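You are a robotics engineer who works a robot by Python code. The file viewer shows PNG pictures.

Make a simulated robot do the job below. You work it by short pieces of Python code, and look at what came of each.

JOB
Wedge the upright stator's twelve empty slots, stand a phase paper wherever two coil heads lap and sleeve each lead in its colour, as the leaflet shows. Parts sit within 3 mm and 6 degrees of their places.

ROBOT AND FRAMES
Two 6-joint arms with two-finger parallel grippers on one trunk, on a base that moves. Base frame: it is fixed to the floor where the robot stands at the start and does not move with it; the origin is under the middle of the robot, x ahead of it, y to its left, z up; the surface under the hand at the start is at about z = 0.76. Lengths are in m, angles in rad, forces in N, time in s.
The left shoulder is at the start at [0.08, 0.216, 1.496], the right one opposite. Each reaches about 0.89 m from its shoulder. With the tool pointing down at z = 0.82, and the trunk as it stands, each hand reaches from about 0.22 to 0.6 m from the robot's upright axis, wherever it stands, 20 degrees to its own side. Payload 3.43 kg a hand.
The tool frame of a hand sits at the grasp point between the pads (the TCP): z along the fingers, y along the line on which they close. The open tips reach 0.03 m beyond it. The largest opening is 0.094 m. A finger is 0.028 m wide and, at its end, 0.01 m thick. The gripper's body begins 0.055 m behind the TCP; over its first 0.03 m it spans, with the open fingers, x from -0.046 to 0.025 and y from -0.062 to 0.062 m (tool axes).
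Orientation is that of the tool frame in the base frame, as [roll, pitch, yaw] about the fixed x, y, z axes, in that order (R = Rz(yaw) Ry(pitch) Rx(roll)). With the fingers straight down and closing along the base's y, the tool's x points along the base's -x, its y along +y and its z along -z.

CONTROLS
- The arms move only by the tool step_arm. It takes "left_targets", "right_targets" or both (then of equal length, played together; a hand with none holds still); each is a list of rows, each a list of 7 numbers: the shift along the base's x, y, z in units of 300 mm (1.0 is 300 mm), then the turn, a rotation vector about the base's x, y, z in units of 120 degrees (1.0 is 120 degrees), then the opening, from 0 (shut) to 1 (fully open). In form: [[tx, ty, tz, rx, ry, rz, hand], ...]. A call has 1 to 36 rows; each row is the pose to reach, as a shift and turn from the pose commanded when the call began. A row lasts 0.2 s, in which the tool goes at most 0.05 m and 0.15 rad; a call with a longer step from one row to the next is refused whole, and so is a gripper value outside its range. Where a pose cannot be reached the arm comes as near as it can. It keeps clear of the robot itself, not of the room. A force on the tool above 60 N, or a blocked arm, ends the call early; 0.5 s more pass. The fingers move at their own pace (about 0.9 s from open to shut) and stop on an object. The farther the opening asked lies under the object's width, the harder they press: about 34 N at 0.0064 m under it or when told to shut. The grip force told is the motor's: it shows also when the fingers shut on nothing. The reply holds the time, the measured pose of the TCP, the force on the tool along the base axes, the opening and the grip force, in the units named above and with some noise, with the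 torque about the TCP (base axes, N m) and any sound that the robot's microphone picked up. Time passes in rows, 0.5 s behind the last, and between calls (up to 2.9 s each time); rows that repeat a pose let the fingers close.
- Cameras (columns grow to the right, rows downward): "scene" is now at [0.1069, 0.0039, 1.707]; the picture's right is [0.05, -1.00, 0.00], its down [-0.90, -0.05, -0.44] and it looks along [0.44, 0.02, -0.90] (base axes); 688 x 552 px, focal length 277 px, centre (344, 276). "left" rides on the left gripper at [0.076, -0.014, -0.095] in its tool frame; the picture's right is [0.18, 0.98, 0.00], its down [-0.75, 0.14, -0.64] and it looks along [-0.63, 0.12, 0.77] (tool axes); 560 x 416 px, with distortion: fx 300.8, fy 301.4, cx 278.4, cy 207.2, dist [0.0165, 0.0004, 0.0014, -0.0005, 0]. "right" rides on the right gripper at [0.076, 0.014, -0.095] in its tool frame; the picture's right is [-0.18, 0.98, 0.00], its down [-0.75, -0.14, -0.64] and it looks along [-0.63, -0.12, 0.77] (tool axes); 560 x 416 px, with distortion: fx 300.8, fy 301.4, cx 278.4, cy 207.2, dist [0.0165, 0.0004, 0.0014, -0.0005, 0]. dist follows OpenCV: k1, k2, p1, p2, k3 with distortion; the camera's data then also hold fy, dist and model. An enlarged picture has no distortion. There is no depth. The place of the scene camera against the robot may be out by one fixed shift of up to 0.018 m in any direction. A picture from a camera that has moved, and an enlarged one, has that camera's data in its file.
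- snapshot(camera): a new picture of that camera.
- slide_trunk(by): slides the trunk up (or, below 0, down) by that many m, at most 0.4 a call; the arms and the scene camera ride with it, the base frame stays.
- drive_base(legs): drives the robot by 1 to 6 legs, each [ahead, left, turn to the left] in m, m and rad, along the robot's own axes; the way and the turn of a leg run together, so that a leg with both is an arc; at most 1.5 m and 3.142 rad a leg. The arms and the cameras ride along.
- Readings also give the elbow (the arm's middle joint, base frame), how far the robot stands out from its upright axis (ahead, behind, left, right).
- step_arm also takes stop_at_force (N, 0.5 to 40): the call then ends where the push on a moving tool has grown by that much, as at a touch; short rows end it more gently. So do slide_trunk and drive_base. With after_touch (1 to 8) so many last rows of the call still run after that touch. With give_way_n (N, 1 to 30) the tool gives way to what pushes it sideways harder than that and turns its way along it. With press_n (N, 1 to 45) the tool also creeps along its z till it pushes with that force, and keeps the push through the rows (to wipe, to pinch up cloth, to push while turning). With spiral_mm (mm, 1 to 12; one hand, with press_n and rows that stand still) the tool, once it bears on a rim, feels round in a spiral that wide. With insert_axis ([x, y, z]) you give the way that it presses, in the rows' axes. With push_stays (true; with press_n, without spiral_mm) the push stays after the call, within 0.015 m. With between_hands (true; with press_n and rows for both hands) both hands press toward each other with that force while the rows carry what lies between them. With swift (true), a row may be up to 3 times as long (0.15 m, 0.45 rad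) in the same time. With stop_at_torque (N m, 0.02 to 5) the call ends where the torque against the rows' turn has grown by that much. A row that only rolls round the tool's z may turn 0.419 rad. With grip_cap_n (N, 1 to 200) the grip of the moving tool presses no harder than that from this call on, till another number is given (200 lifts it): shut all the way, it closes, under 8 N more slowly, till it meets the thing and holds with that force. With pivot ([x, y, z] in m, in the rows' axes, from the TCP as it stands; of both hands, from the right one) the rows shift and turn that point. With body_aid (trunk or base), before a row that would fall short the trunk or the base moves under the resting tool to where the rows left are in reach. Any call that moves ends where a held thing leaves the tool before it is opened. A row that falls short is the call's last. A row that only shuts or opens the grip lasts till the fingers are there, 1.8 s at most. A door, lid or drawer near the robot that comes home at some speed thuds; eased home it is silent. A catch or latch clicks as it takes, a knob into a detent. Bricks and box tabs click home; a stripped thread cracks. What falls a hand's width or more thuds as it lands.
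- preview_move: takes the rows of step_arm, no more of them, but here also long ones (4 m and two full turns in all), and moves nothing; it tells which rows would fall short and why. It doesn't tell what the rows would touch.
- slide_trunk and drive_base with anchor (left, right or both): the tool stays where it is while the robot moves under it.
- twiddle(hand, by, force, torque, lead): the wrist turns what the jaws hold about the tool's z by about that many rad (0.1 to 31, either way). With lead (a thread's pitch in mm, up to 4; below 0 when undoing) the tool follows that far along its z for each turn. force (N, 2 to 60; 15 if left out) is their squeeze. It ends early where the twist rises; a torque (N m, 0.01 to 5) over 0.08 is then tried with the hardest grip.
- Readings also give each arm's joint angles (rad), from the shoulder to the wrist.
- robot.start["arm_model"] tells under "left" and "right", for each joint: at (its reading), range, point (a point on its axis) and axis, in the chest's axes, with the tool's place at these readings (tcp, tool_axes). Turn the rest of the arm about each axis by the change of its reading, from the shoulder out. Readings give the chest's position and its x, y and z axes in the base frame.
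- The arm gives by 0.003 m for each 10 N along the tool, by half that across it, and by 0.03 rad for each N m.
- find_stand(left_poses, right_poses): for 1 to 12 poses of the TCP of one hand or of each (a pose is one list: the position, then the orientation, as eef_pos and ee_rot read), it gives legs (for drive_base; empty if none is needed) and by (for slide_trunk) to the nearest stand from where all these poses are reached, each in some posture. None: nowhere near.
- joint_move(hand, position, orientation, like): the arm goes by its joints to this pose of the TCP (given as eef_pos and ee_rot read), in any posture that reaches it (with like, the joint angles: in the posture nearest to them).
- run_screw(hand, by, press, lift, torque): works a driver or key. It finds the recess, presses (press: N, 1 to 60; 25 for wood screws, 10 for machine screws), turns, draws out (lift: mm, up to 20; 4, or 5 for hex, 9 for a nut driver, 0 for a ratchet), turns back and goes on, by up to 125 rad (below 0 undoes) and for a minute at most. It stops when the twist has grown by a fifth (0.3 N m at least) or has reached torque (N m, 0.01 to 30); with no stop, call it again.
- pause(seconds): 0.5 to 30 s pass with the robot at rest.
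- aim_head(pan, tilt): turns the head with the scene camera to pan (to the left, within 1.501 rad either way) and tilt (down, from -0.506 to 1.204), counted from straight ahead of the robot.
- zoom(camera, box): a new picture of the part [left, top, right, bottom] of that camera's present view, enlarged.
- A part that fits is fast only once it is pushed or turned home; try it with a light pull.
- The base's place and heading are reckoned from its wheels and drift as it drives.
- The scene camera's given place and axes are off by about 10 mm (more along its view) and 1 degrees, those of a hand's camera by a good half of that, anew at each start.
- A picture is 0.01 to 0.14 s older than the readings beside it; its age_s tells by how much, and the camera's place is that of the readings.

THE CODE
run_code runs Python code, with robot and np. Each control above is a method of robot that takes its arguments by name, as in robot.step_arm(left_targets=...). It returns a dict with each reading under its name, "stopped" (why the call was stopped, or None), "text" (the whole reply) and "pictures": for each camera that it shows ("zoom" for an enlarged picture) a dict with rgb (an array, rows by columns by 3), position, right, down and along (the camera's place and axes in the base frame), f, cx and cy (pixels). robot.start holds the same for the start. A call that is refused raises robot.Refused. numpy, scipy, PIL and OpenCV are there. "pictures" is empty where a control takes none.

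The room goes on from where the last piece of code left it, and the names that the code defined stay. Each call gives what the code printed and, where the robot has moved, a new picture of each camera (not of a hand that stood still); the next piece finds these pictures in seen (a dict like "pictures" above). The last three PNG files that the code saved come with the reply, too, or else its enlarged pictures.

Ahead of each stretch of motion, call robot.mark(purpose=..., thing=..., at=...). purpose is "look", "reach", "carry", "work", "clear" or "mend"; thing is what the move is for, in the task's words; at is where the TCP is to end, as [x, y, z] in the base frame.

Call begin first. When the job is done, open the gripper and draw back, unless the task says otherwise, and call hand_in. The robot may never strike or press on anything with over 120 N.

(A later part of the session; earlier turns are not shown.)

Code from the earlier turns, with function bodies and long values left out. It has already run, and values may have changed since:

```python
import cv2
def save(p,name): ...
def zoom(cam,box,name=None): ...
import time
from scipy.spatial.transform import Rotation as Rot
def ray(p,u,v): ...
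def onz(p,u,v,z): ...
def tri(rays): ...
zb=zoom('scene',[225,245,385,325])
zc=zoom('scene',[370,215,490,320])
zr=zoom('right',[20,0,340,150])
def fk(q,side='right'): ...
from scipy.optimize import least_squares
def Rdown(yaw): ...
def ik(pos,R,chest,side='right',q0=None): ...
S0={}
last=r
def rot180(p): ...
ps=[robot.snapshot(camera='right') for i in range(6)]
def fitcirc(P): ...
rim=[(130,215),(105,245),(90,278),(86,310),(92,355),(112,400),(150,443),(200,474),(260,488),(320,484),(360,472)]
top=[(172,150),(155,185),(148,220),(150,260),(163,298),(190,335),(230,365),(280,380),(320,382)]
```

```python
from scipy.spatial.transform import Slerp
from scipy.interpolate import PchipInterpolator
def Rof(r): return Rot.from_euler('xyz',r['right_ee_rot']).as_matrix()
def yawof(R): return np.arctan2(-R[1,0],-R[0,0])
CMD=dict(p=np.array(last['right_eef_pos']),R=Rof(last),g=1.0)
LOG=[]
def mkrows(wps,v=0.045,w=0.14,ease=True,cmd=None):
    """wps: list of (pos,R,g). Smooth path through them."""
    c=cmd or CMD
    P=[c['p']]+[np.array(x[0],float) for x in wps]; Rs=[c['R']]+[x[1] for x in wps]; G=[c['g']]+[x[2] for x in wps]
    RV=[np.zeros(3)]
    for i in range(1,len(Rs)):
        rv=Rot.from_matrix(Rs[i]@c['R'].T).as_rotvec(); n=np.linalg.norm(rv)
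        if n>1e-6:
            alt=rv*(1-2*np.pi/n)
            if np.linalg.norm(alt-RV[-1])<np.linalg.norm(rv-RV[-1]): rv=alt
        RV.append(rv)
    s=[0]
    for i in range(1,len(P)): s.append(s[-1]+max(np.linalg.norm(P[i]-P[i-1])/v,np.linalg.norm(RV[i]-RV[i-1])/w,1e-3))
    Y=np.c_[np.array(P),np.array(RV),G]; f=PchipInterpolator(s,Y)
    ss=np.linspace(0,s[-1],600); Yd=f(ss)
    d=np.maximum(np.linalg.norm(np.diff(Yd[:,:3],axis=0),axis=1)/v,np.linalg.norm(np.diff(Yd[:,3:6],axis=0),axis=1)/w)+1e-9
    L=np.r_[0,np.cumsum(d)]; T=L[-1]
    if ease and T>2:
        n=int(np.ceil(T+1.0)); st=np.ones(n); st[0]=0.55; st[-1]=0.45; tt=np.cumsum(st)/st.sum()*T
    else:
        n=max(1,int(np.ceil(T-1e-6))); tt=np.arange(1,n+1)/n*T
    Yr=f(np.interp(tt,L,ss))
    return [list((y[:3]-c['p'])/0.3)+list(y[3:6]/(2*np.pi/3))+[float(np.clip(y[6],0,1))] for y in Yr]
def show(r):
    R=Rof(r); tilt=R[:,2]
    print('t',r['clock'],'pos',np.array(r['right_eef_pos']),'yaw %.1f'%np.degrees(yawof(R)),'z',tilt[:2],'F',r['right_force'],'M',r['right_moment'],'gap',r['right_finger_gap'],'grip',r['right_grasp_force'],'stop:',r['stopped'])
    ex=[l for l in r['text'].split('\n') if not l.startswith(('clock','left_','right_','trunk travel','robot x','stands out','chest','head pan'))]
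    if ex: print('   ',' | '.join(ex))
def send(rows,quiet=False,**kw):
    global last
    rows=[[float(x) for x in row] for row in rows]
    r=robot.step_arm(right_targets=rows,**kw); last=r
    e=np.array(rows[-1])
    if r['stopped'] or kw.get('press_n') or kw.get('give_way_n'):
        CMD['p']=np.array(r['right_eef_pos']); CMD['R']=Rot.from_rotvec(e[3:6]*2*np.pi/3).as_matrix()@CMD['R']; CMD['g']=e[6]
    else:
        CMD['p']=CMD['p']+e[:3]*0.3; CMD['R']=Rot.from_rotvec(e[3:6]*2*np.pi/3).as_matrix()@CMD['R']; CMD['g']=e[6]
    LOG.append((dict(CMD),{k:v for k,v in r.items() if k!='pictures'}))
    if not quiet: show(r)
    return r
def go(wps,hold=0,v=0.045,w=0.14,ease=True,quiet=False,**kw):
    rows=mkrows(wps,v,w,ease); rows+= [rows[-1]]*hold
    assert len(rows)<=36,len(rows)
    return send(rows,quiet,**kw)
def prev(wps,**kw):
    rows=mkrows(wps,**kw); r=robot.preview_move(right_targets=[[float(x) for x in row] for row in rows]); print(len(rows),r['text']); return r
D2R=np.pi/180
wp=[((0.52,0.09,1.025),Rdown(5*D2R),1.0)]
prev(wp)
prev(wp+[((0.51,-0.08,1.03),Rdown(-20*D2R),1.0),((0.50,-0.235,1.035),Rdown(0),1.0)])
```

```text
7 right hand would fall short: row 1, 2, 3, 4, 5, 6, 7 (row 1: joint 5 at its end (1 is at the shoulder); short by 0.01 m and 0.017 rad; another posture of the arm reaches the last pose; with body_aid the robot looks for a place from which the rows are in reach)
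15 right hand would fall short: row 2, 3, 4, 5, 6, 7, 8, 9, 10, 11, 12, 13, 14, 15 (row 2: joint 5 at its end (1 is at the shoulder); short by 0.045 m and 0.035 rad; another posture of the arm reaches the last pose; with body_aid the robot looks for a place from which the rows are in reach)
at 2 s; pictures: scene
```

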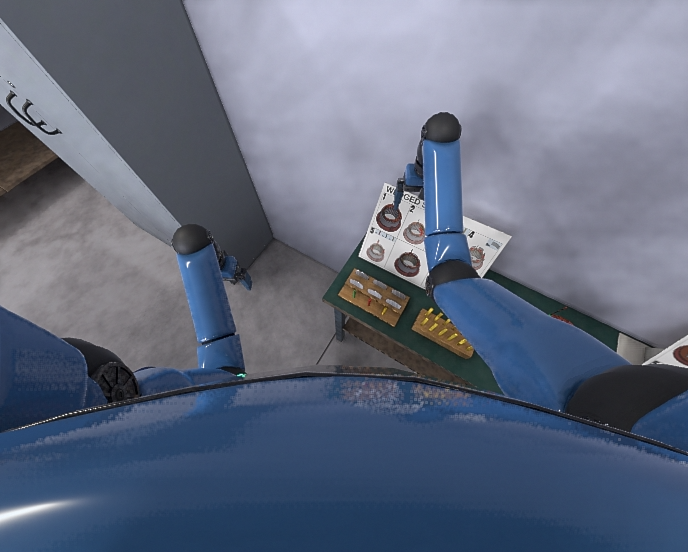

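```python
def chestT(r=None):
    r=r or last; return np.array(r['chest position']),np.array(r['chest axes']).T
def ikw(pos,R,dz=0,q0=None):
    c,A=chestT(); c=c+np.array([0,0,dz]); return ik(A.T@(np.array(pos)-c),A.T@R,np.zeros(3),q0=q0)
print(ikw(CMD['p'],CMD['R']))
def pv(pos,R):
    rv=Rot.from_matrix(R@CMD['R'].T).as_rotvec()
    r=robot.preview_move(right_targets=[[float(x) for x in list((np.array(pos)-CMD['p'])/0.3)+list(rv/(2*np.pi/3))+[1]]]); return r['text']
for xy in [(0.52,0.09),(0.5,-0.235),(0.58,-0.24)]:
    for z in [0.98,1.0,1.01,1.02,1.03,1.04]:
        print(xy,z,ikw(list(xy)+[z],Rdown(0)),pv(list(xy)+[z],Rdown(0))[:130])
```

```text
(array([-0.0711,  0.6248,  0.    ,  1.3697,  0.0015, -1.9946,  0.0698]), np.float64(6.193665082491252e-10))
(0.52, 0.09) 0.98 (array([ 0.2025, -0.0838,  0.    ,  1.936 ,  0.0021, -1.8517,  0.2668]), np.float64(2.2066669027994204e-14)) right hand would fall short: row 1 (row 1: joint 5 at its end (1 is at the shoulder); short by 0.239 m and 0.401 rad; another post
(0.52, 0.09) 1.0 (array([ 0.2026, -0.0729,  0.    ,  1.9886,  0.0022, -1.9152,  0.2668]), np.float64(1.6248887151285217e-12)) right hand would fall short: row 1 (row 1: joint 5 at its end (1 is at the shoulder); short by 0.255 m and 0.419 rad; another post
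(0.52, 0.09) 1.01 (array([ 0.2026, -0.0661,  0.    ,  2.0138,  0.0022, -1.9472,  0.2668]), np.float64(1.218089519394652e-13)) right hand would fall short: row 1 (row 1: joint 5 at its end (1 is at the shoulder); short by 0.251 m and 0.419 rad; another post
(0.52, 0.09) 1.02 (array([ 0.2027, -0.0584,  0.    ,  2.0382,  0.0022, -1.9793,  0.2668]), np.float64(2.2826416741079468e-08)) right hand would fall short: row 1 (row 1: joint 5 at its end (1 is at the shoulder); short by 0.248 m and 0.419 rad; another post
(0.52, 0.09) 1.03 (array([ 0.2028, -0.0519,  0.    ,  2.0627,  0.0023, -2.0071,  0.2669]), np.float64(0.0007751889785375474)) right hand would fall short: row 1 (row 1: joint 5 at its end (1 is at the shoulder); short by 0.251 m and 0.436 rad; another post
(0.52, 0.09) 1.04 (array([ 0.2028, -0.0579,  0.    ,  2.0918,  0.0023, -2.0071,  0.2669]), np.float64(0.006315377734961293)) right hand would fall short: row 1 (row 1: joint 5 at its end (1 is at the shoulder); short by 0.25 m and 0.436 rad; no clear post
(0.5, -0.235) 0.98 (array([ 1.1598,  0.0658,  0.    ,  1.7682,  0.0016, -1.8354, -0.6907]), np.float64(7.813533602442911e-11)) right hand would fall short: row 1 (row 1: joint 5 at its end (1 is at the shoulder); short by 0.552 m and 0.454 rad; another post
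(0.5, -0.235) 1.0 (array([ 1.1598,  0.0756,  0.    ,  1.82  ,  0.0016, -1.897 , -0.6907]), np.float64(1.3098779025569841e-08)) right hand would fall short: row 1 (row 1: joint 5 at its end (1 is at the shoulder); short by 0.549 m and 0.471 rad; another post
(0.5, -0.235) 1.01 (array([ 1.1599,  0.0818,  0.    ,  1.8446,  0.0016, -1.9278, -0.6907]), np.float64(2.441647665562658e-07)) right hand would fall short: row 1 (row 1: joint 5 at its end (1 is at the shoulder); short by 0.547 m and 0.471 rad; another post
(0.5, -0.235) 1.02 (array([ 1.1599,  0.0888,  0.    ,  1.8684,  0.0016, -1.9586, -0.6906]), np.float64(3.964326874630388e-09)) right hand would fall short: row 1 (row 1: joint 5 at its end (1 is at the shoulder); short by 0.545 m and 0.471 rad; another post
(0.5, -0.235) 1.03 (array([ 1.16  ,  0.0966,  0.    ,  1.8914,  0.0017, -1.9894, -0.6906]), np.float64(2.090779209239551e-08)) right hand would fall short: row 1 (row 1: joint 5 at its end (1 is at the shoulder); short by 0.545 m and 0.471 rad; another post
(0.5, -0.235) 1.04 (array([ 1.16  ,  0.0994,  0.    ,  1.9162,  0.0017, -2.0071, -0.6906]), np.float64(0.0024331346398871324)) right hand would fall short: row 1 (row 1: joint 5 at its end (1 is at the shoulder); short by 0.544 m and 0.471 rad; no clear pos
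(0.58, -0.24) 0.98 (array([ 1.0535,  0.2514,  0.    ,  1.5278,  0.0017, -1.7804, -0.5845]), np.float64(5.109953723579752e-13)) right hand would fall short: row 1 (row 1: joint 5 at its end (1 is at the shoulder); short by 0.53 m and 0.454 rad; another postu
(0.58, -0.24) 1.0 (array([ 1.0536,  0.2584,  0.    ,  1.581 ,  0.0017, -1.8406, -0.5844]), np.float64(4.303072518956978e-13)) right hand would fall short: row 1 (row 1: joint 5 at its end (1 is at the shoulder); short by 0.523 m and 0.454 rad; another post
(0.58, -0.24) 1.01 (array([ 1.0536,  0.2631,  0.    ,  1.6061,  0.0017, -1.8704, -0.5844]), np.float64(8.501969981781433e-13)) right hand would fall short: row 1 (row 1: joint 5 at its end (1 is at the shoulder); short by 0.528 m and 0.471 rad; another post
(0.58, -0.24) 1.02 (array([ 1.0536,  0.2686,  0.    ,  1.6302,  0.0017, -1.9   , -0.5844]), np.float64(2.970935439642937e-11)) right hand would fall short: row 1 (row 1: joint 5 at its end (1 is at the shoulder); short by 0.527 m and 0.471 rad; another post
(0.58, -0.24) 1.03 (array([ 1.0537,  0.2749,  0.    ,  1.6534,  0.0018, -1.9294, -0.5844]), np.float64(1.006888947455521e-09)) right hand would fall short: row 1 (row 1: joint 5 at its end (1 is at the shoulder); short by 0.526 m and 0.471 rad; another post
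(0.58, -0.24) 1.04 (array([ 1.0537,  0.2819,  0.    ,  1.6756,  0.0018, -1.9587, -0.5844]), np.float64(5.6165879108724745e-08)) right hand would fall short: row 1 (row 1: joint 5 at its end (1 is at the shoulder); short by 0.526 m and 0.471 rad; another post
at 2 s; pictures: scene
```

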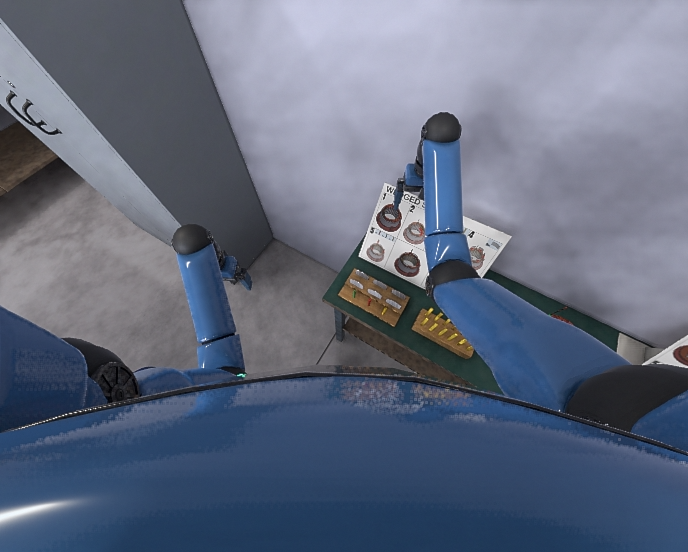

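```python
def chk(wps,dz=0,cmd=None,**kw):
    c=cmd or CMD
    rows=mkrows(wps,cmd=c,**kw); q=np.array(last['right_joint angles']); worst=0; qs=[]
    for row in rows:
        row=np.array(row); q,e=ikw(c['p']+row[:3]*0.3,Rot.from_rotvec(row[3:6]*2*np.pi/3).as_matrix()@c['R'],dz,q0=q); worst=max(worst,e); qs.append(q)
    qs=np.array(qs); print('rows',len(rows),'err %.4f'%worst,'j6 min %.3f'%qs[:,5].min(),'j4 min %.2f'%qs[:,3].min(),'j7 %.2f..%.2f'%(qs[:,6].min(),qs[:,6].max()))
    return worst
wp=[((0.66,0.26,1.07),Rdown(24*D2R),1.0),((0.59,0.175,1.025),Rdown(15*D2R),1.0),((0.52,0.09,1.005),Rdown(5*D2R),1.0)]
chk(wp); r=prev(wp)
if 'short' not in r['text']:
    robot.mark(purpose='look',thing='wedges in their block',at=[0.52,0.09,1.005])
    go(wp)
```

```text
rows 8 err 0.0000 j6 min -1.964 j4 min 1.38 j7 0.08..0.18
8 every row is in reach
t 4.4 pos [0.52   0.0879 1.005 ] yaw 4.9 z [0.0047 0.004 ] F [0.3, 0.6, 0.0] M [0.03, -0.04, -0.06] gap 0.094 grip 0.0 stop: None
    right joints allow a turn about the tool's z of: [2.793, -3.142]
at 4 s; pictures: scene, right
```

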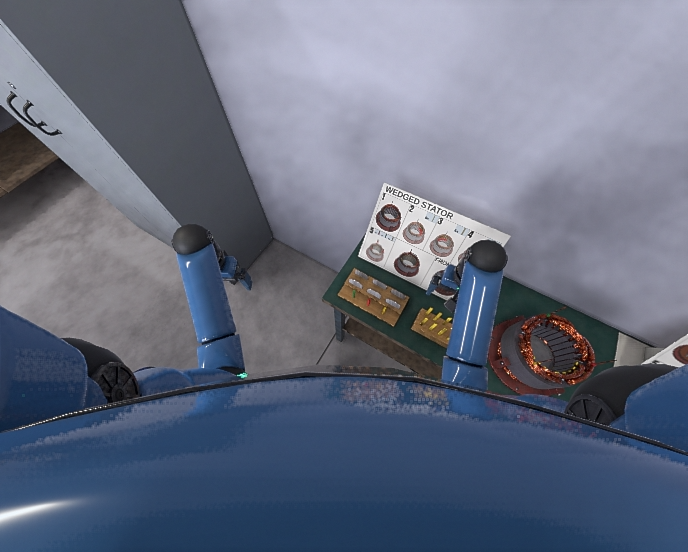

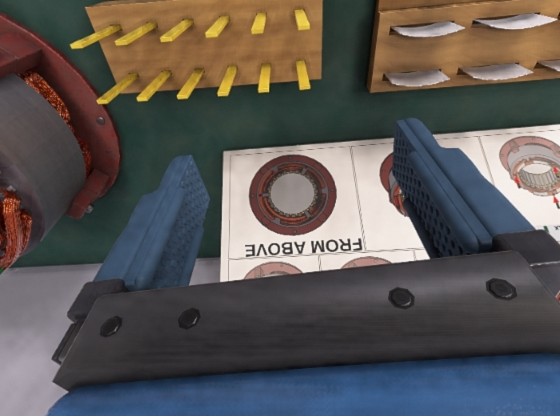

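```python
import pickle
V={}
def grab(name,S=4,box=(0,0,560,312)):
    W=560/S;H=416/S; F=300.8*S
    x0,y0,x1,y1=box
    img=np.zeros((int((y1-y0)*S),int((x1-x0)*S),3),np.uint8); CX=(278.4-x0)*S; CY=(207.2-y0)*S
    nx=max(1,int(np.ceil((x1-x0-6)/(W-6)))); ny=max(1,int(np.ceil((y1-y0-6)/(H-6))))
    for ty in np.linspace(y0,max(y0,y1-H),ny):
        for tx in np.linspace(x0,max(x0,x1-W),nx):
            tx=min(tx,560-W);ty=min(ty,416-H)
            p=zoom('right',[tx,ty,tx+W,ty+H]); k=F/p['f']
            M=np.array([[k,0,CX-k*p['cx']],[0,k,CY-k*p['cy']]])
            w=cv2.warpAffine(p['rgb'],M,(img.shape[1],img.shape[0]),flags=cv2.INTER_CUBIC,borderMode=cv2.BORDER_REPLICATE)
            m=cv2.warpAffine(np.ones(p['rgb'].shape[:2],np.uint8),M,(img.shape[1],img.shape[0]),flags=cv2.INTER_NEAREST)>0
            img[m]=w[m]
    v=dict(rgb=img,f=F,cx=CX,cy=CY,position=p['position'],right=p['right'],down=p['down'],along=p['along'],
           tp=np.array(last['right_eef_pos']),tR=Rof(last),cp=CMD['p'].copy(),cR=CMD['R'].copy(),gap=last['right_finger_gap'],q=last['right_joint angles'],chest=chestT())
    V[name]=v; return v
def crop(v,box,name,k=1,marks=None,grid=0):
    img=v['rgb'] if isinstance(v,dict) else v
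    x0,y0,x1,y1=[int(round(b)) for b in box]
    M=np.array([[k,0,-k*x0],[0,k,-k*y0]],float)
    c=cv2.warpAffine(img,M,(int((x1-x0)*k),int((y1-y0)*k)),flags=cv2.INTER_CUBIC if k>=1 else cv2.INTER_AREA)
    if grid:
        for x in range((x0//grid+1)*grid,x1,grid):
            cv2.line(c,(int((x-x0)*k),0),(int((x-x0)*k),8),(0,255,255),1); cv2.putText(c,str(x),(int((x-x0)*k)-12,20),0,0.35,(0,255,255),1)
        for y in range((y0//grid+1)*grid,y1,grid):
            cv2.line(c,(0,int((y-y0)*k)),(8,int((y-y0)*k)),(0,255,255),1); cv2.putText(c,str(y),(10,int((y-y0)*k)+4),0,0.35,(0,255,255),1)
    if marks is not None:
        for m in marks: cv2.drawMarker(c,(int(round((m[0]-x0)*k)),int(round((m[1]-y0)*k))),(0,255,255),cv2.MARKER_CROSS,7,1)
    if name: save(c,name)
    return c
t=time.time(); v=grab('A'); print(time.time()-t, v['rgb'].shape)
p=zoom('right',[0,0,140,104]); print({k:x for k,x in p.items() if k!='rgb'})
crop(v,(240,0,1340,480),'a.png')
SA=zoom('scene',[485,305,600,400],'b.png')
LF=zoom('right',[240,148,345,240],'c.png')
```

```text
32.97617530822754 (1248, 2240, 3)
{'position': array([0.4423, 0.0973, 1.0994]), 'right': array([0.1005, 0.995 , 0.004 ]), 'down': array([ 0.76  , -0.0793,  0.645 ]), 'along': array([ 0.6421, -0.0618, -0.7642]), 'f': 1205.1, 'cx': 1102.9, 'cy': 821.4, 'age_s': 0.025}
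at 4 s; pictures: a.png, b.png, c.png
```

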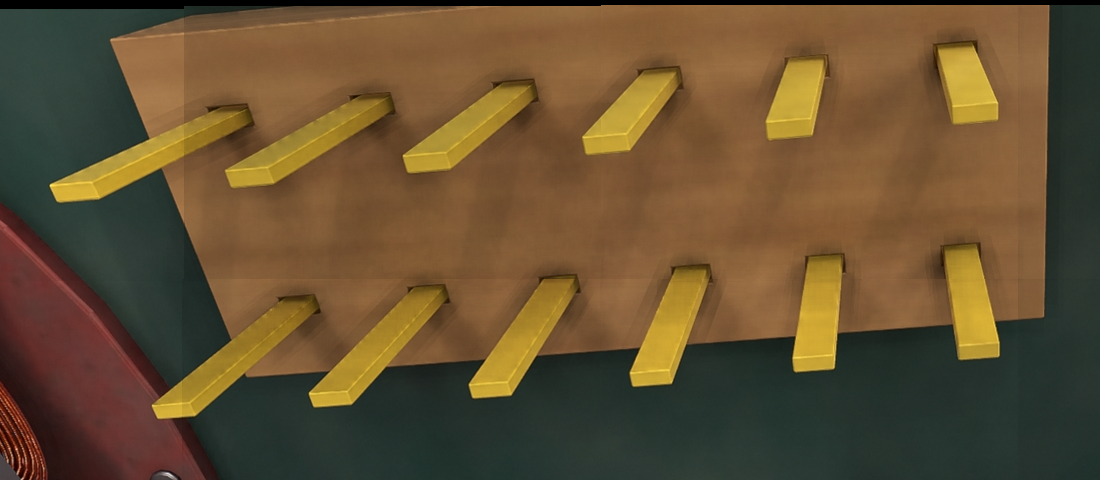

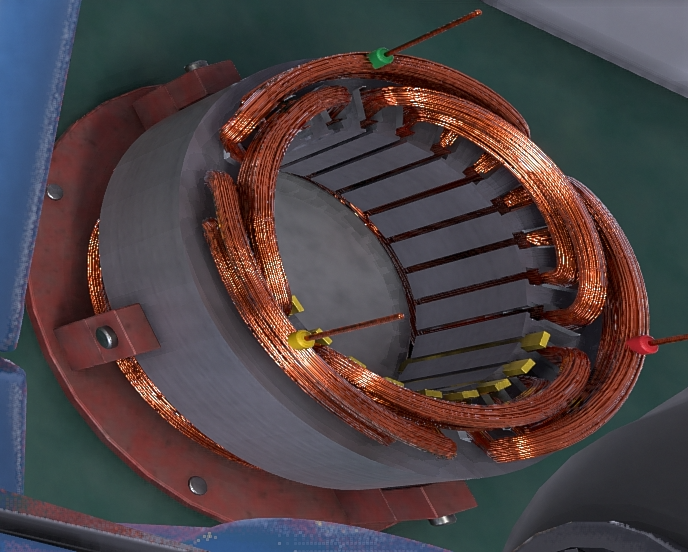

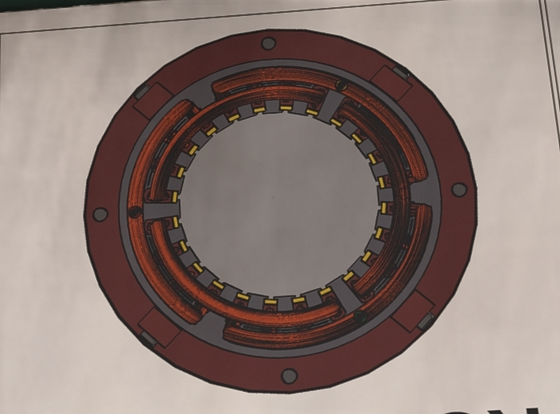

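```python
for n,a,b in [('gtip',(266,35),(480,12)),('gcol',(240,101),(379,58)),('ycol',(251,325),(298,340)),('ytip',(280,272),(402,317)),('bolt',(101,308),(53,191)),('bolt2',(273,471),(198,485))]:
    print(n,tri([ray(zc,*a),ray(SA,*b)]))
print('gtip',tri([ray(zr,423,234),ray(SA,480,12)]),'gcol',tri([ray(zr,429,175),ray(SA,379,58)]),'rcol',tri([ray(zr,114,58),ray(SA,641,345)]))
print('wedge',tri([ray(S0['ra'],122,50),ray(SA,543,340)]))
for n,a,b in [('w11',(605,274),(75+240,190)),('w6',(400,262),(975+240,112)),('w0',(406,216),(979+240,351)),('w5',(607,228),(173+240,410))]:
    print(n,tri([ray(zb,*a),ray(V['A'],*b)]))
```

```text
gtip (array([ 0.6733, -0.1998,  0.972 ]), [np.float64(0.0016215910016566235), np.float64(0.0016215910016568007)])
gcol (array([ 0.6739, -0.1992,  0.8994]), [np.float64(0.001882212327195507), np.float64(0.0018822123271955839)])
ycol (array([ 0.5107, -0.1985,  0.8934]), [np.float64(0.0019038411695592328), np.float64(0.001903841169559236)])
ytip (array([ 0.5085, -0.1984,  0.9688]), [np.float64(0.0013404482724596039), np.float64(0.0013404482724594508)])
bolt (array([ 0.5953, -0.1263,  0.7413]), [np.float64(0.001664084209392081), np.float64(0.0016640842093918588)])
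bolt2 (array([ 0.4748, -0.2465,  0.7369]), [np.float64(0.0016754841677984532), np.float64(0.0016754841677984443)])
gtip (array([ 0.66  , -0.1942,  0.9827]), [np.float64(0.003396593595455421), np.float64(0.0033965935954555224)]) gcol (array([ 0.6575, -0.1923,  0.9153]), [np.float64(0.0038993307752249622), np.float64(0.0038993307752251943)]) rcol (array([ 0.5692, -0.3223,  0.9295]), [np.float64(0.0029760933026618712), np.float64(0.002976093302662253)])
wedge (array([ 0.5616, -0.2978,  0.9045]), [np.float64(0.002980159039530148), np.float64(0.0029801590395302445)])
w11 (array([ 0.4823, -0.0463,  0.8711]), [np.float64(0.005382123630597911), np.float64(0.005382123630598042)])
w6 (array([0.4775, 0.1079, 0.8974]), [np.float64(0.0016119660265265883), np.float64(0.0016119660265266572)])
w0 (array([0.5061, 0.1052, 0.916 ]), [np.float64(0.0024952153249582594), np.float64(0.0024952153249581522)])
w5 (array([ 0.5219, -0.0481,  0.8696]), [np.float64(0.005700156535877921), np.float64(0.005700156535877928)])
at 4 s; pictures: none, as the robot has not moved
```

```python
wp=[((0.495,-0.075,1.012),Rdown(-30*D2R),1.0)]
chk(wp)
robot.mark(purpose='look',thing='stator slots and wedges',at=[0.495,-0.075,1.012])
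go(wp)
```

```text
rows 6 err 0.0000 j6 min -1.957 j4 min 2.02 j7 0.20..0.26
t 6.0 pos [ 0.4948 -0.0773  1.0114] yaw -30.1 z [0.0033 0.0057] F [-0.6, 0.3, -0.3] M [0.03, -0.05, 0.05] gap 0.094 grip 0.1 stop: None
    right joints allow a turn about the tool's z of: [2.618, -3.142]
at 6 s; pictures: scene, right
```

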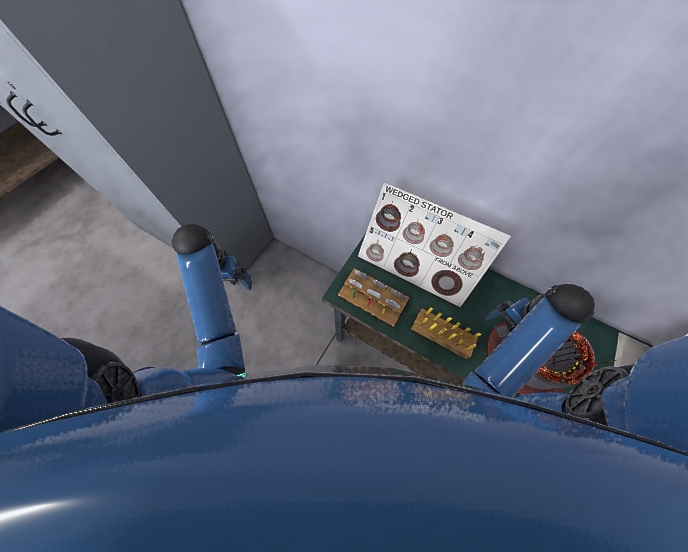

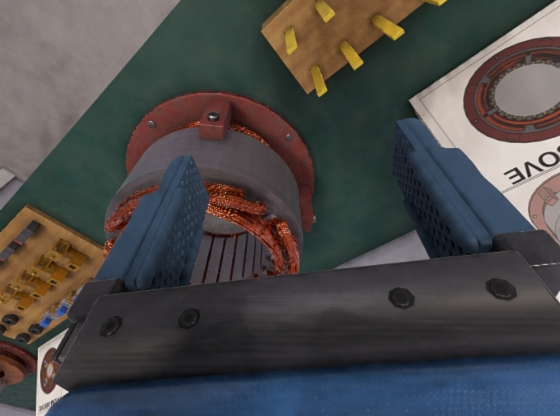

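```python
v=grab('B',S=4,box=(100,0,510,290))
crop(v,(600,0,1500,420),'a.png',grid=100)
crop(v,(0,340,900,1160),'b.png',grid=100)
crop(V['A'],(0,0,620,1100),'c.png',grid=100)
print(v['position'])
```

```text
[ 0.4362 -0.0269  1.1057]
at 6 s; pictures: a.png, b.png, c.png
```

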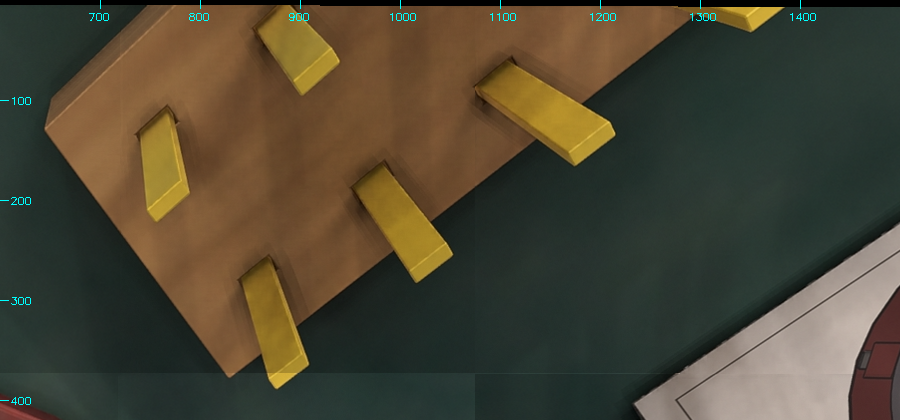

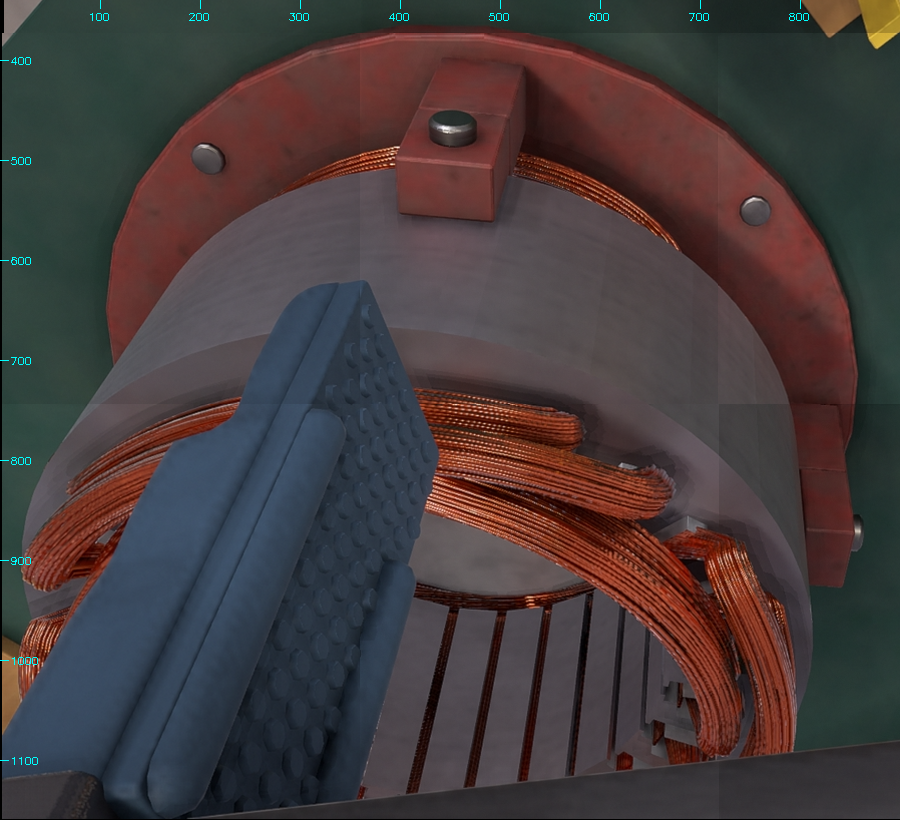

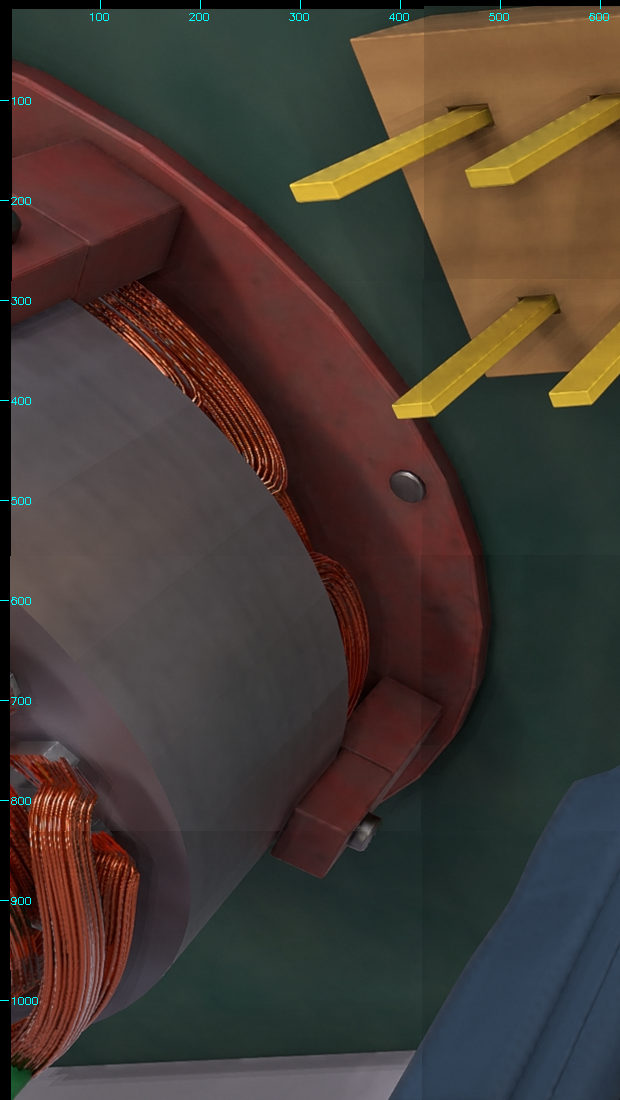

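```python
def campose(v): 
    R=np.c_[v['right'],v['down'],v['along']]; u,s,vt=np.linalg.svd(R); return np.array(v['position'],float),u@vt
CAL=dict(h=np.zeros(6),s=np.zeros(6),b=np.zeros(3),n={})
def truepose(name,cal=None,v=None):
    cal=cal or CAL; v=v or V[name]; o,R=campose(v)
    d=cal['s'] if v.get('scene') else cal['h']
    if name in cal['n']:
        e=cal['n'][name]; c=o+R@np.array([0,0,0.12]); Re=Rot.from_rotvec(e[3:]).as_matrix(); o=c+Re@(o-c)+e[:3]; R=Re@R
    o=o+R@d[:3]; R=R@Rot.from_rotvec(d[3:]).as_matrix()
    if v.get('start'):
        b=cal['b']; Rb=Rot.from_euler('z',b[2]).as_matrix(); o=Rb@o+np.r_[b[:2],0]; R=Rb@R
    return o,R
def proj(name,X,cal=None):
    v=V[name]; o,R=truepose(name,cal); c=(np.atleast_2d(X)-o)@R
    return np.c_[v['cx']+v['f']*c[:,0]/c[:,2],v['cy']+v['f']*c[:,1]/c[:,2]]
def vray(name,u,w):
    v=V[name]; o,R=truepose(name); d=R@np.array([(u-v['cx'])/v['f'],(w-v['cy'])/v['f'],1]); return o,d/np.linalg.norm(d)
def vz(name,u,w,z):
    o,d=vray(name,u,w); return o+d*(z-o[2])/d[2]
V['zb']=dict(zb,scene=1,start=1);V['zc']=dict(zc,scene=1,start=1);V['SA']=dict(SA,scene=1);V['zr']=dict(zr,start=1)
OBS=[]
def ob(view,**pts):
    for k,uv in pts.items(): OBS.append((view,k,uv))
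ob('A',n0=(314.7,191.8),n1=(489,177),f0=(414,410),f1=(570.5,399),f2=(730,389.5),bnr=(350.5,39),bfr=(487,376),bolt1=(407,486))
ob('B',n0=(768.3,200),n1=(916.5,72),f0=(888.5,370),f1=(1030.5,262),f2=(1192,142.5),bnr=(644,129),bfr=(829,376),bolt1=(755,210),bolt2=(208,157))
ob('zb',n0=(605,274),f0=(607,228),f1=(566,226),f2=(526,223),n1=(563,272),bnr=(621,327),bfr=(625,249))
ob('zc',gtip=(266,35),gcol=(240,101),ycol=(251,325),ytip=(280,272),bolt1=(101,308),bolt2=(273,471))
ob('SA',gtip=(480,12),gcol=(379,58),ycol=(298,340),ytip=(402,317),bolt1=(53,191),bolt2=(198,485),rcol=(641,345))
ob('zr',gtip=(423,234),gcol=(429,175),rcol=(114,58))
PT={}
def BA(extra=None,verbose=True):
    names=sorted({o[1] for o in OBS if sum(1 for q in OBS if q[1]==o[1])>=2}); views=sorted({o[0] for o in OBS})
    for n in names:
        if n not in PT: PT[n]=tri([vray(o[0],*o[2]) for o in OBS if o[1]==n])[0]
    def unpack(x):
        cal=dict(h=x[:6],s=x[6:12],b=x[12:15],n={v:x[15+6*i:21+6*i] for i,v in enumerate(views)})
        k=15+6*len(views); return cal,{n:x[k+3*i:k+3+3*i] for i,n in enumerate(names)}
    byv={v:[o for o in OBS if o[0]==v and o[1] in names] for v in views}
    def f(x):
        cal,P=unpack(x); res=[]
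        for v in views:
            if byv[v]: res.append(((proj(v,np.array([P[o[1]] for o in byv[v]]),cal)-np.array([o[2] for o in byv[v]]))/1.2).ravel())
        res+= [cal['h']/np.r_[[0.004]*3,[0.008]*3],cal['s']/np.r_[[0.015]*3,[0.015]*3],cal['b']/[0.005,0.005,0.015]]
        res+= [cal['n'][v]/np.r_[[0.0004]*3,[0.0012]*3] for v in views]
        if extra: res.append(extra(cal,P))
        return np.concatenate(res)
    x0=np.r_[CAL['h'],CAL['s'],CAL['b'],np.concatenate([CAL['n'].get(v,np.zeros(6)) for v in views]),np.concatenate([PT[n] for n in names])]
    s=least_squares(f,x0,loss='soft_l1',f_scale=2,x_scale=0.001); cal,P=unpack(s.x)
    CAL.update(cal); PT.update(P); cov=np.linalg.inv(s.jac.T@s.jac); sd=np.sqrt(np.diag(cov))
    print('cost',s.cost,len(s.fun),'h',cal['h'],'sd',sd[:6],'\ns',cal['s'],'b',cal['b'])
    if verbose:
        k=15+6*len(views)
        for i,n in enumerate(names): print(n,P[n],sd[k+3*i:k+3+3*i],[ (o[0],round(float(np.linalg.norm(proj(o[0],P[n])[0]-o[2])),1)) for o in OBS if o[1]==n])
BA()
```

```text
cost 802.1197893288065 131 h [-0.0018  0.001   0.0058 -0.0256  0.0098 -0.012 ] sd [0.0026 0.0036 0.005  0.0113 0.0075 0.0074] 
s [-0.0334 -0.0281  0.0127  0.0305  0.0277  0.1475] b [-0.077   0.0013  0.0652]
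bfr [ 0.56   -0.0884  0.761 ] [0.007  0.0045 0.0094] [('A', 0.5), ('B', 1.2), ('zb', 2.4)]
bnr [ 0.4809 -0.0872  0.7594] [0.0053 0.004  0.0096] [('A', 0.8), ('B', 1.1), ('zb', 7.3)]
bolt1 [ 0.5173 -0.0663  0.8147] [0.0061 0.0051 0.0117] [('A', 217.2), ('B', 75.2), ('zc', 0.3), ('SA', 11.2)]
bolt2 [ 0.4142 -0.1798  0.7535] [0.0043 0.0071 0.0143] [('B', 1.6), ('zc', 2.5), ('SA', 2.6)]
f0 [ 0.5393 -0.0644  0.8394] [0.0059 0.0037 0.0078] [('A', 0.6), ('B', 1.2), ('zb', 2.4)]
f1 [ 0.5396 -0.0293  0.8399] [0.0059 0.0033 0.0077] [('A', 0.1), ('B', 0.3), ('zb', 1.1)]
f2 [0.5403 0.0056 0.8406] [0.0058 0.003  0.0077] [('A', 0.3), ('B', 0.3), ('zb', 3.2)]
gcol [ 0.5842 -0.1482  0.9551] [0.0069 0.0061 0.0087] [('zc', 1.3), ('SA', 2.0), ('zr', 0.9)]
gtip [ 0.5772 -0.1475  1.0292] [0.0068 0.0061 0.0084] [('zc', 3.1), ('SA', 0.8), ('zr', 0.7)]
n0 [ 0.4962 -0.0637  0.8386] [0.0051 0.0034 0.0078] [('A', 0.2), ('B', 0.6), ('zb', 4.9)]
n1 [ 0.4966 -0.0287  0.8391] [0.005  0.003  0.0078] [('A', 0.6), ('B', 0.8), ('zb', 4.0)]
rcol [ 0.5386 -0.3422  0.834 ] [0.0063 0.0082 0.0102] [('SA', 0.6), ('zr', 1.0)]
ycol [ 0.4484 -0.1419  0.9171] [0.0047 0.0052 0.0093] [('zc', 0.3), ('SA', 0.2)]
ytip [ 0.4463 -0.1458  0.9876] [0.005 0.005 0.008] [('zc', 1.3), ('SA', 0.9)]
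at 6 s; pictures: none, as the robot has not moved
```

```python
OBS[:]=[o for o in OBS if not (o[0]=='B' and o[1].startswith('bolt'))]
ob('B',bolt1=(755,550),bolt2=(208,497))
CAL.update(h=np.zeros(6),s=np.zeros(6),b=np.zeros(3),n={}); PT.clear(); BA()
```

```text
cost 5.7532146808139055 131 h [-0.0062 -0.0014 -0.0005  0.0015 -0.0022 -0.0092] sd [0.0022 0.0033 0.0036 0.0056 0.0054 0.0059] 
s [-0.004   0.0069 -0.0113 -0.0058  0.0078  0.0039] b [-0.0006 -0.0032 -0.0022]
bfr [ 0.5342 -0.08    0.7894] [0.0039 0.0028 0.0058] [('A', 0.1), ('B', 0.2), ('zb', 0.6)]
bnr [ 0.4615 -0.0785  0.7893] [0.003  0.0025 0.0057] [('A', 0.3), ('B', 0.6), ('zb', 1.8)]
bolt1 [ 0.5728 -0.135   0.7585] [0.0045 0.0035 0.0062] [('A', 0.1), ('zc', 0.4), ('SA', 0.1), ('B', 0.3)]
bolt2 [ 0.4512 -0.2514  0.759 ] [0.0034 0.0038 0.0056] [('zc', 0.1), ('SA', 0.3), ('B', 0.2)]
f0 [ 0.5183 -0.0592  0.859 ] [0.0036 0.0026 0.0051] [('A', 0.1), ('B', 0.1), ('zb', 0.7)]
f1 [ 0.519  -0.0267  0.8591] [0.0036 0.0024 0.0051] [('A', 0.2), ('B', 0.2), ('zb', 0.1)]
f2 [0.52   0.0059 0.8595] [0.0036 0.0022 0.0051] [('A', 0.1), ('B', 0.1), ('zb', 0.7)]
gcol [ 0.6499 -0.2064  0.9156] [0.005  0.0046 0.0058] [('zc', 0.3), ('SA', 0.3), ('zr', 0.4)]
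gtip [ 0.6505 -0.2068  0.9867] [0.0051 0.0046 0.0057] [('zc', 0.5), ('SA', 0.2), ('zr', 0.4)]
n0 [ 0.4782 -0.0582  0.8592] [0.0031 0.0023 0.0051] [('A', 0.3), ('B', 0.4), ('zb', 0.1)]
n1 [ 0.4789 -0.0258  0.8593] [0.0031 0.0021 0.0051] [('A', 0.3), ('B', 0.4), ('zb', 0.8)]
rcol [ 0.5662 -0.3482  0.9127] [0.0043 0.0043 0.005 ] [('SA', 0.0), ('zr', 0.1)]
ycol [ 0.4882 -0.204   0.9113] [0.0039 0.0038 0.0061] [('zc', 0.7), ('SA', 0.5)]
ytip [ 0.4864 -0.2034  0.9859] [0.004  0.0037 0.0057] [('zc', 0.4), ('SA', 0.3)]
at 6 s; pictures: none, as the robot has not moved
```

```python
wp=[((0.53,-0.13,1.028),Rdown(-15*D2R),1.0),((0.54,-0.245,1.04),Rdown(12*D2R),1.0)]
chk(wp); r=prev(wp)
if 'short' not in r['text']:
    robot.mark(purpose='look',thing='stator slots',at=[0.54,-0.245,1.04])
    go(wp)
```

```text
rows 7 err 0.0006 j6 min -2.007 j4 min 1.79 j7 -0.85..0.16
7 every row is in reach
t 8.0 pos [ 0.5421 -0.2479  1.042 ] yaw 11.8 z [-0.0042  0.0007] F [0.0, 0.4, -0.1] M [0.0, 0.01, -0.01] gap 0.094 grip 0.1 stop: None
    right joints allow a turn about the tool's z of: [3.84, -2.094]
at 8 s; pictures: scene, right
```

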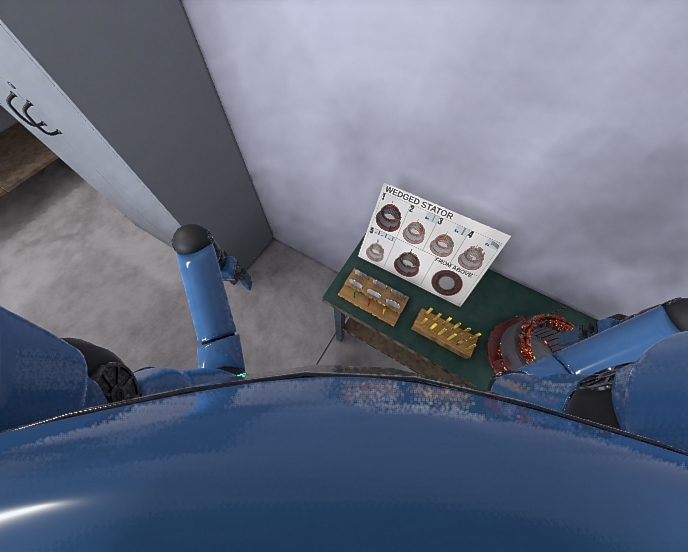

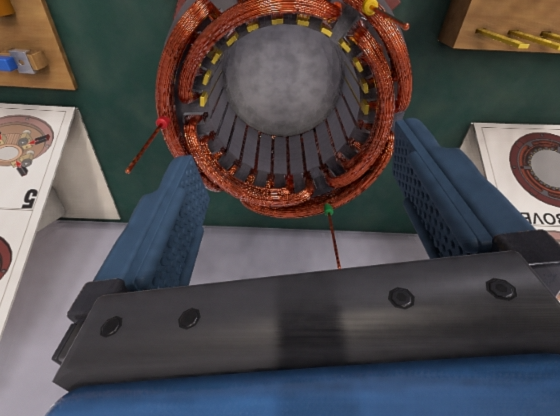

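```python
v=grab('C',S=5,box=(110,0,560,280))
print(v['position'],v['rgb'].shape)
crop(v,(0,0,900,1100),'a.png',grid=100)
crop(v,(750,0,1650,1100),'b.png',grid=100)
crop(v,(1600,0,2250,800),'c.png',grid=100)
```

```text
[ 0.4655 -0.25    1.1372] (1400, 2250, 3)
at 8 s; pictures: a.png, b.png, c.png
```

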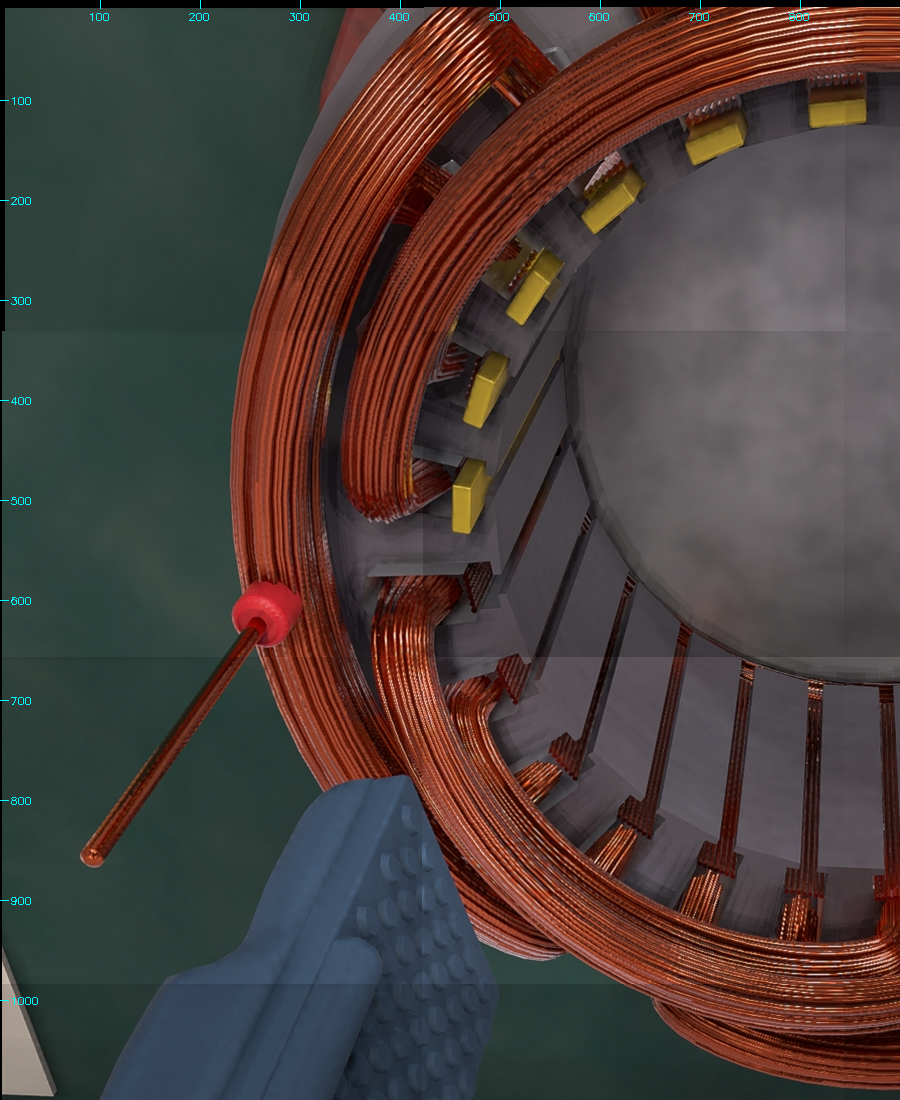

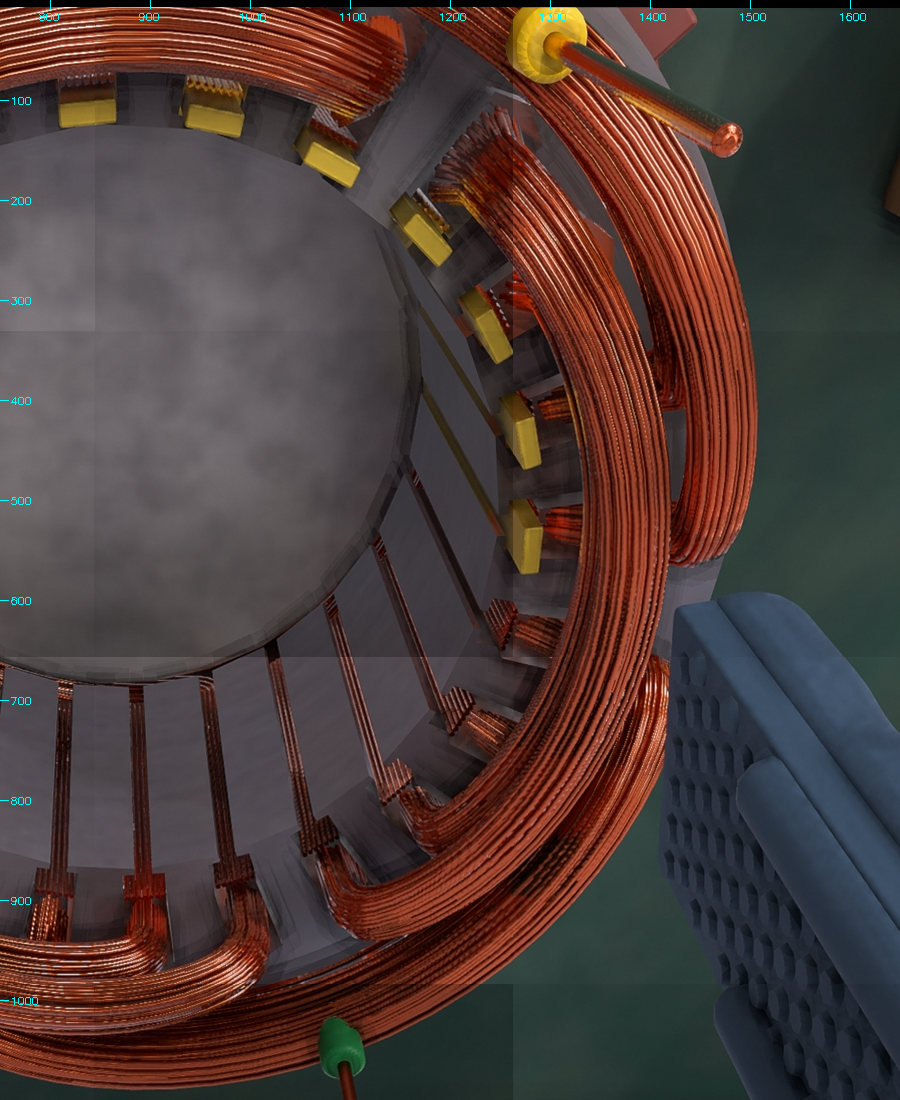

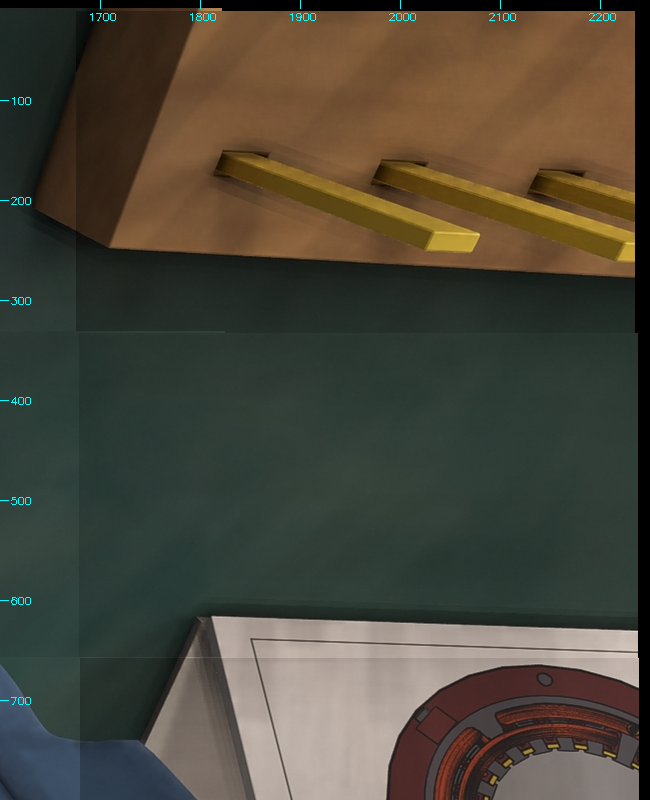

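```python
crop(V['C'],(430,440,640,840),'a.png',k=3,grid=20)
crop(V['C'],(600,780,1110,930),'b.png',k=3,grid=20)
crop(V['A'],(860,560,1500,1060),'c.png',k=1.5,grid=50)
```

```text
at 8 s; pictures: a.png, b.png, c.png
```

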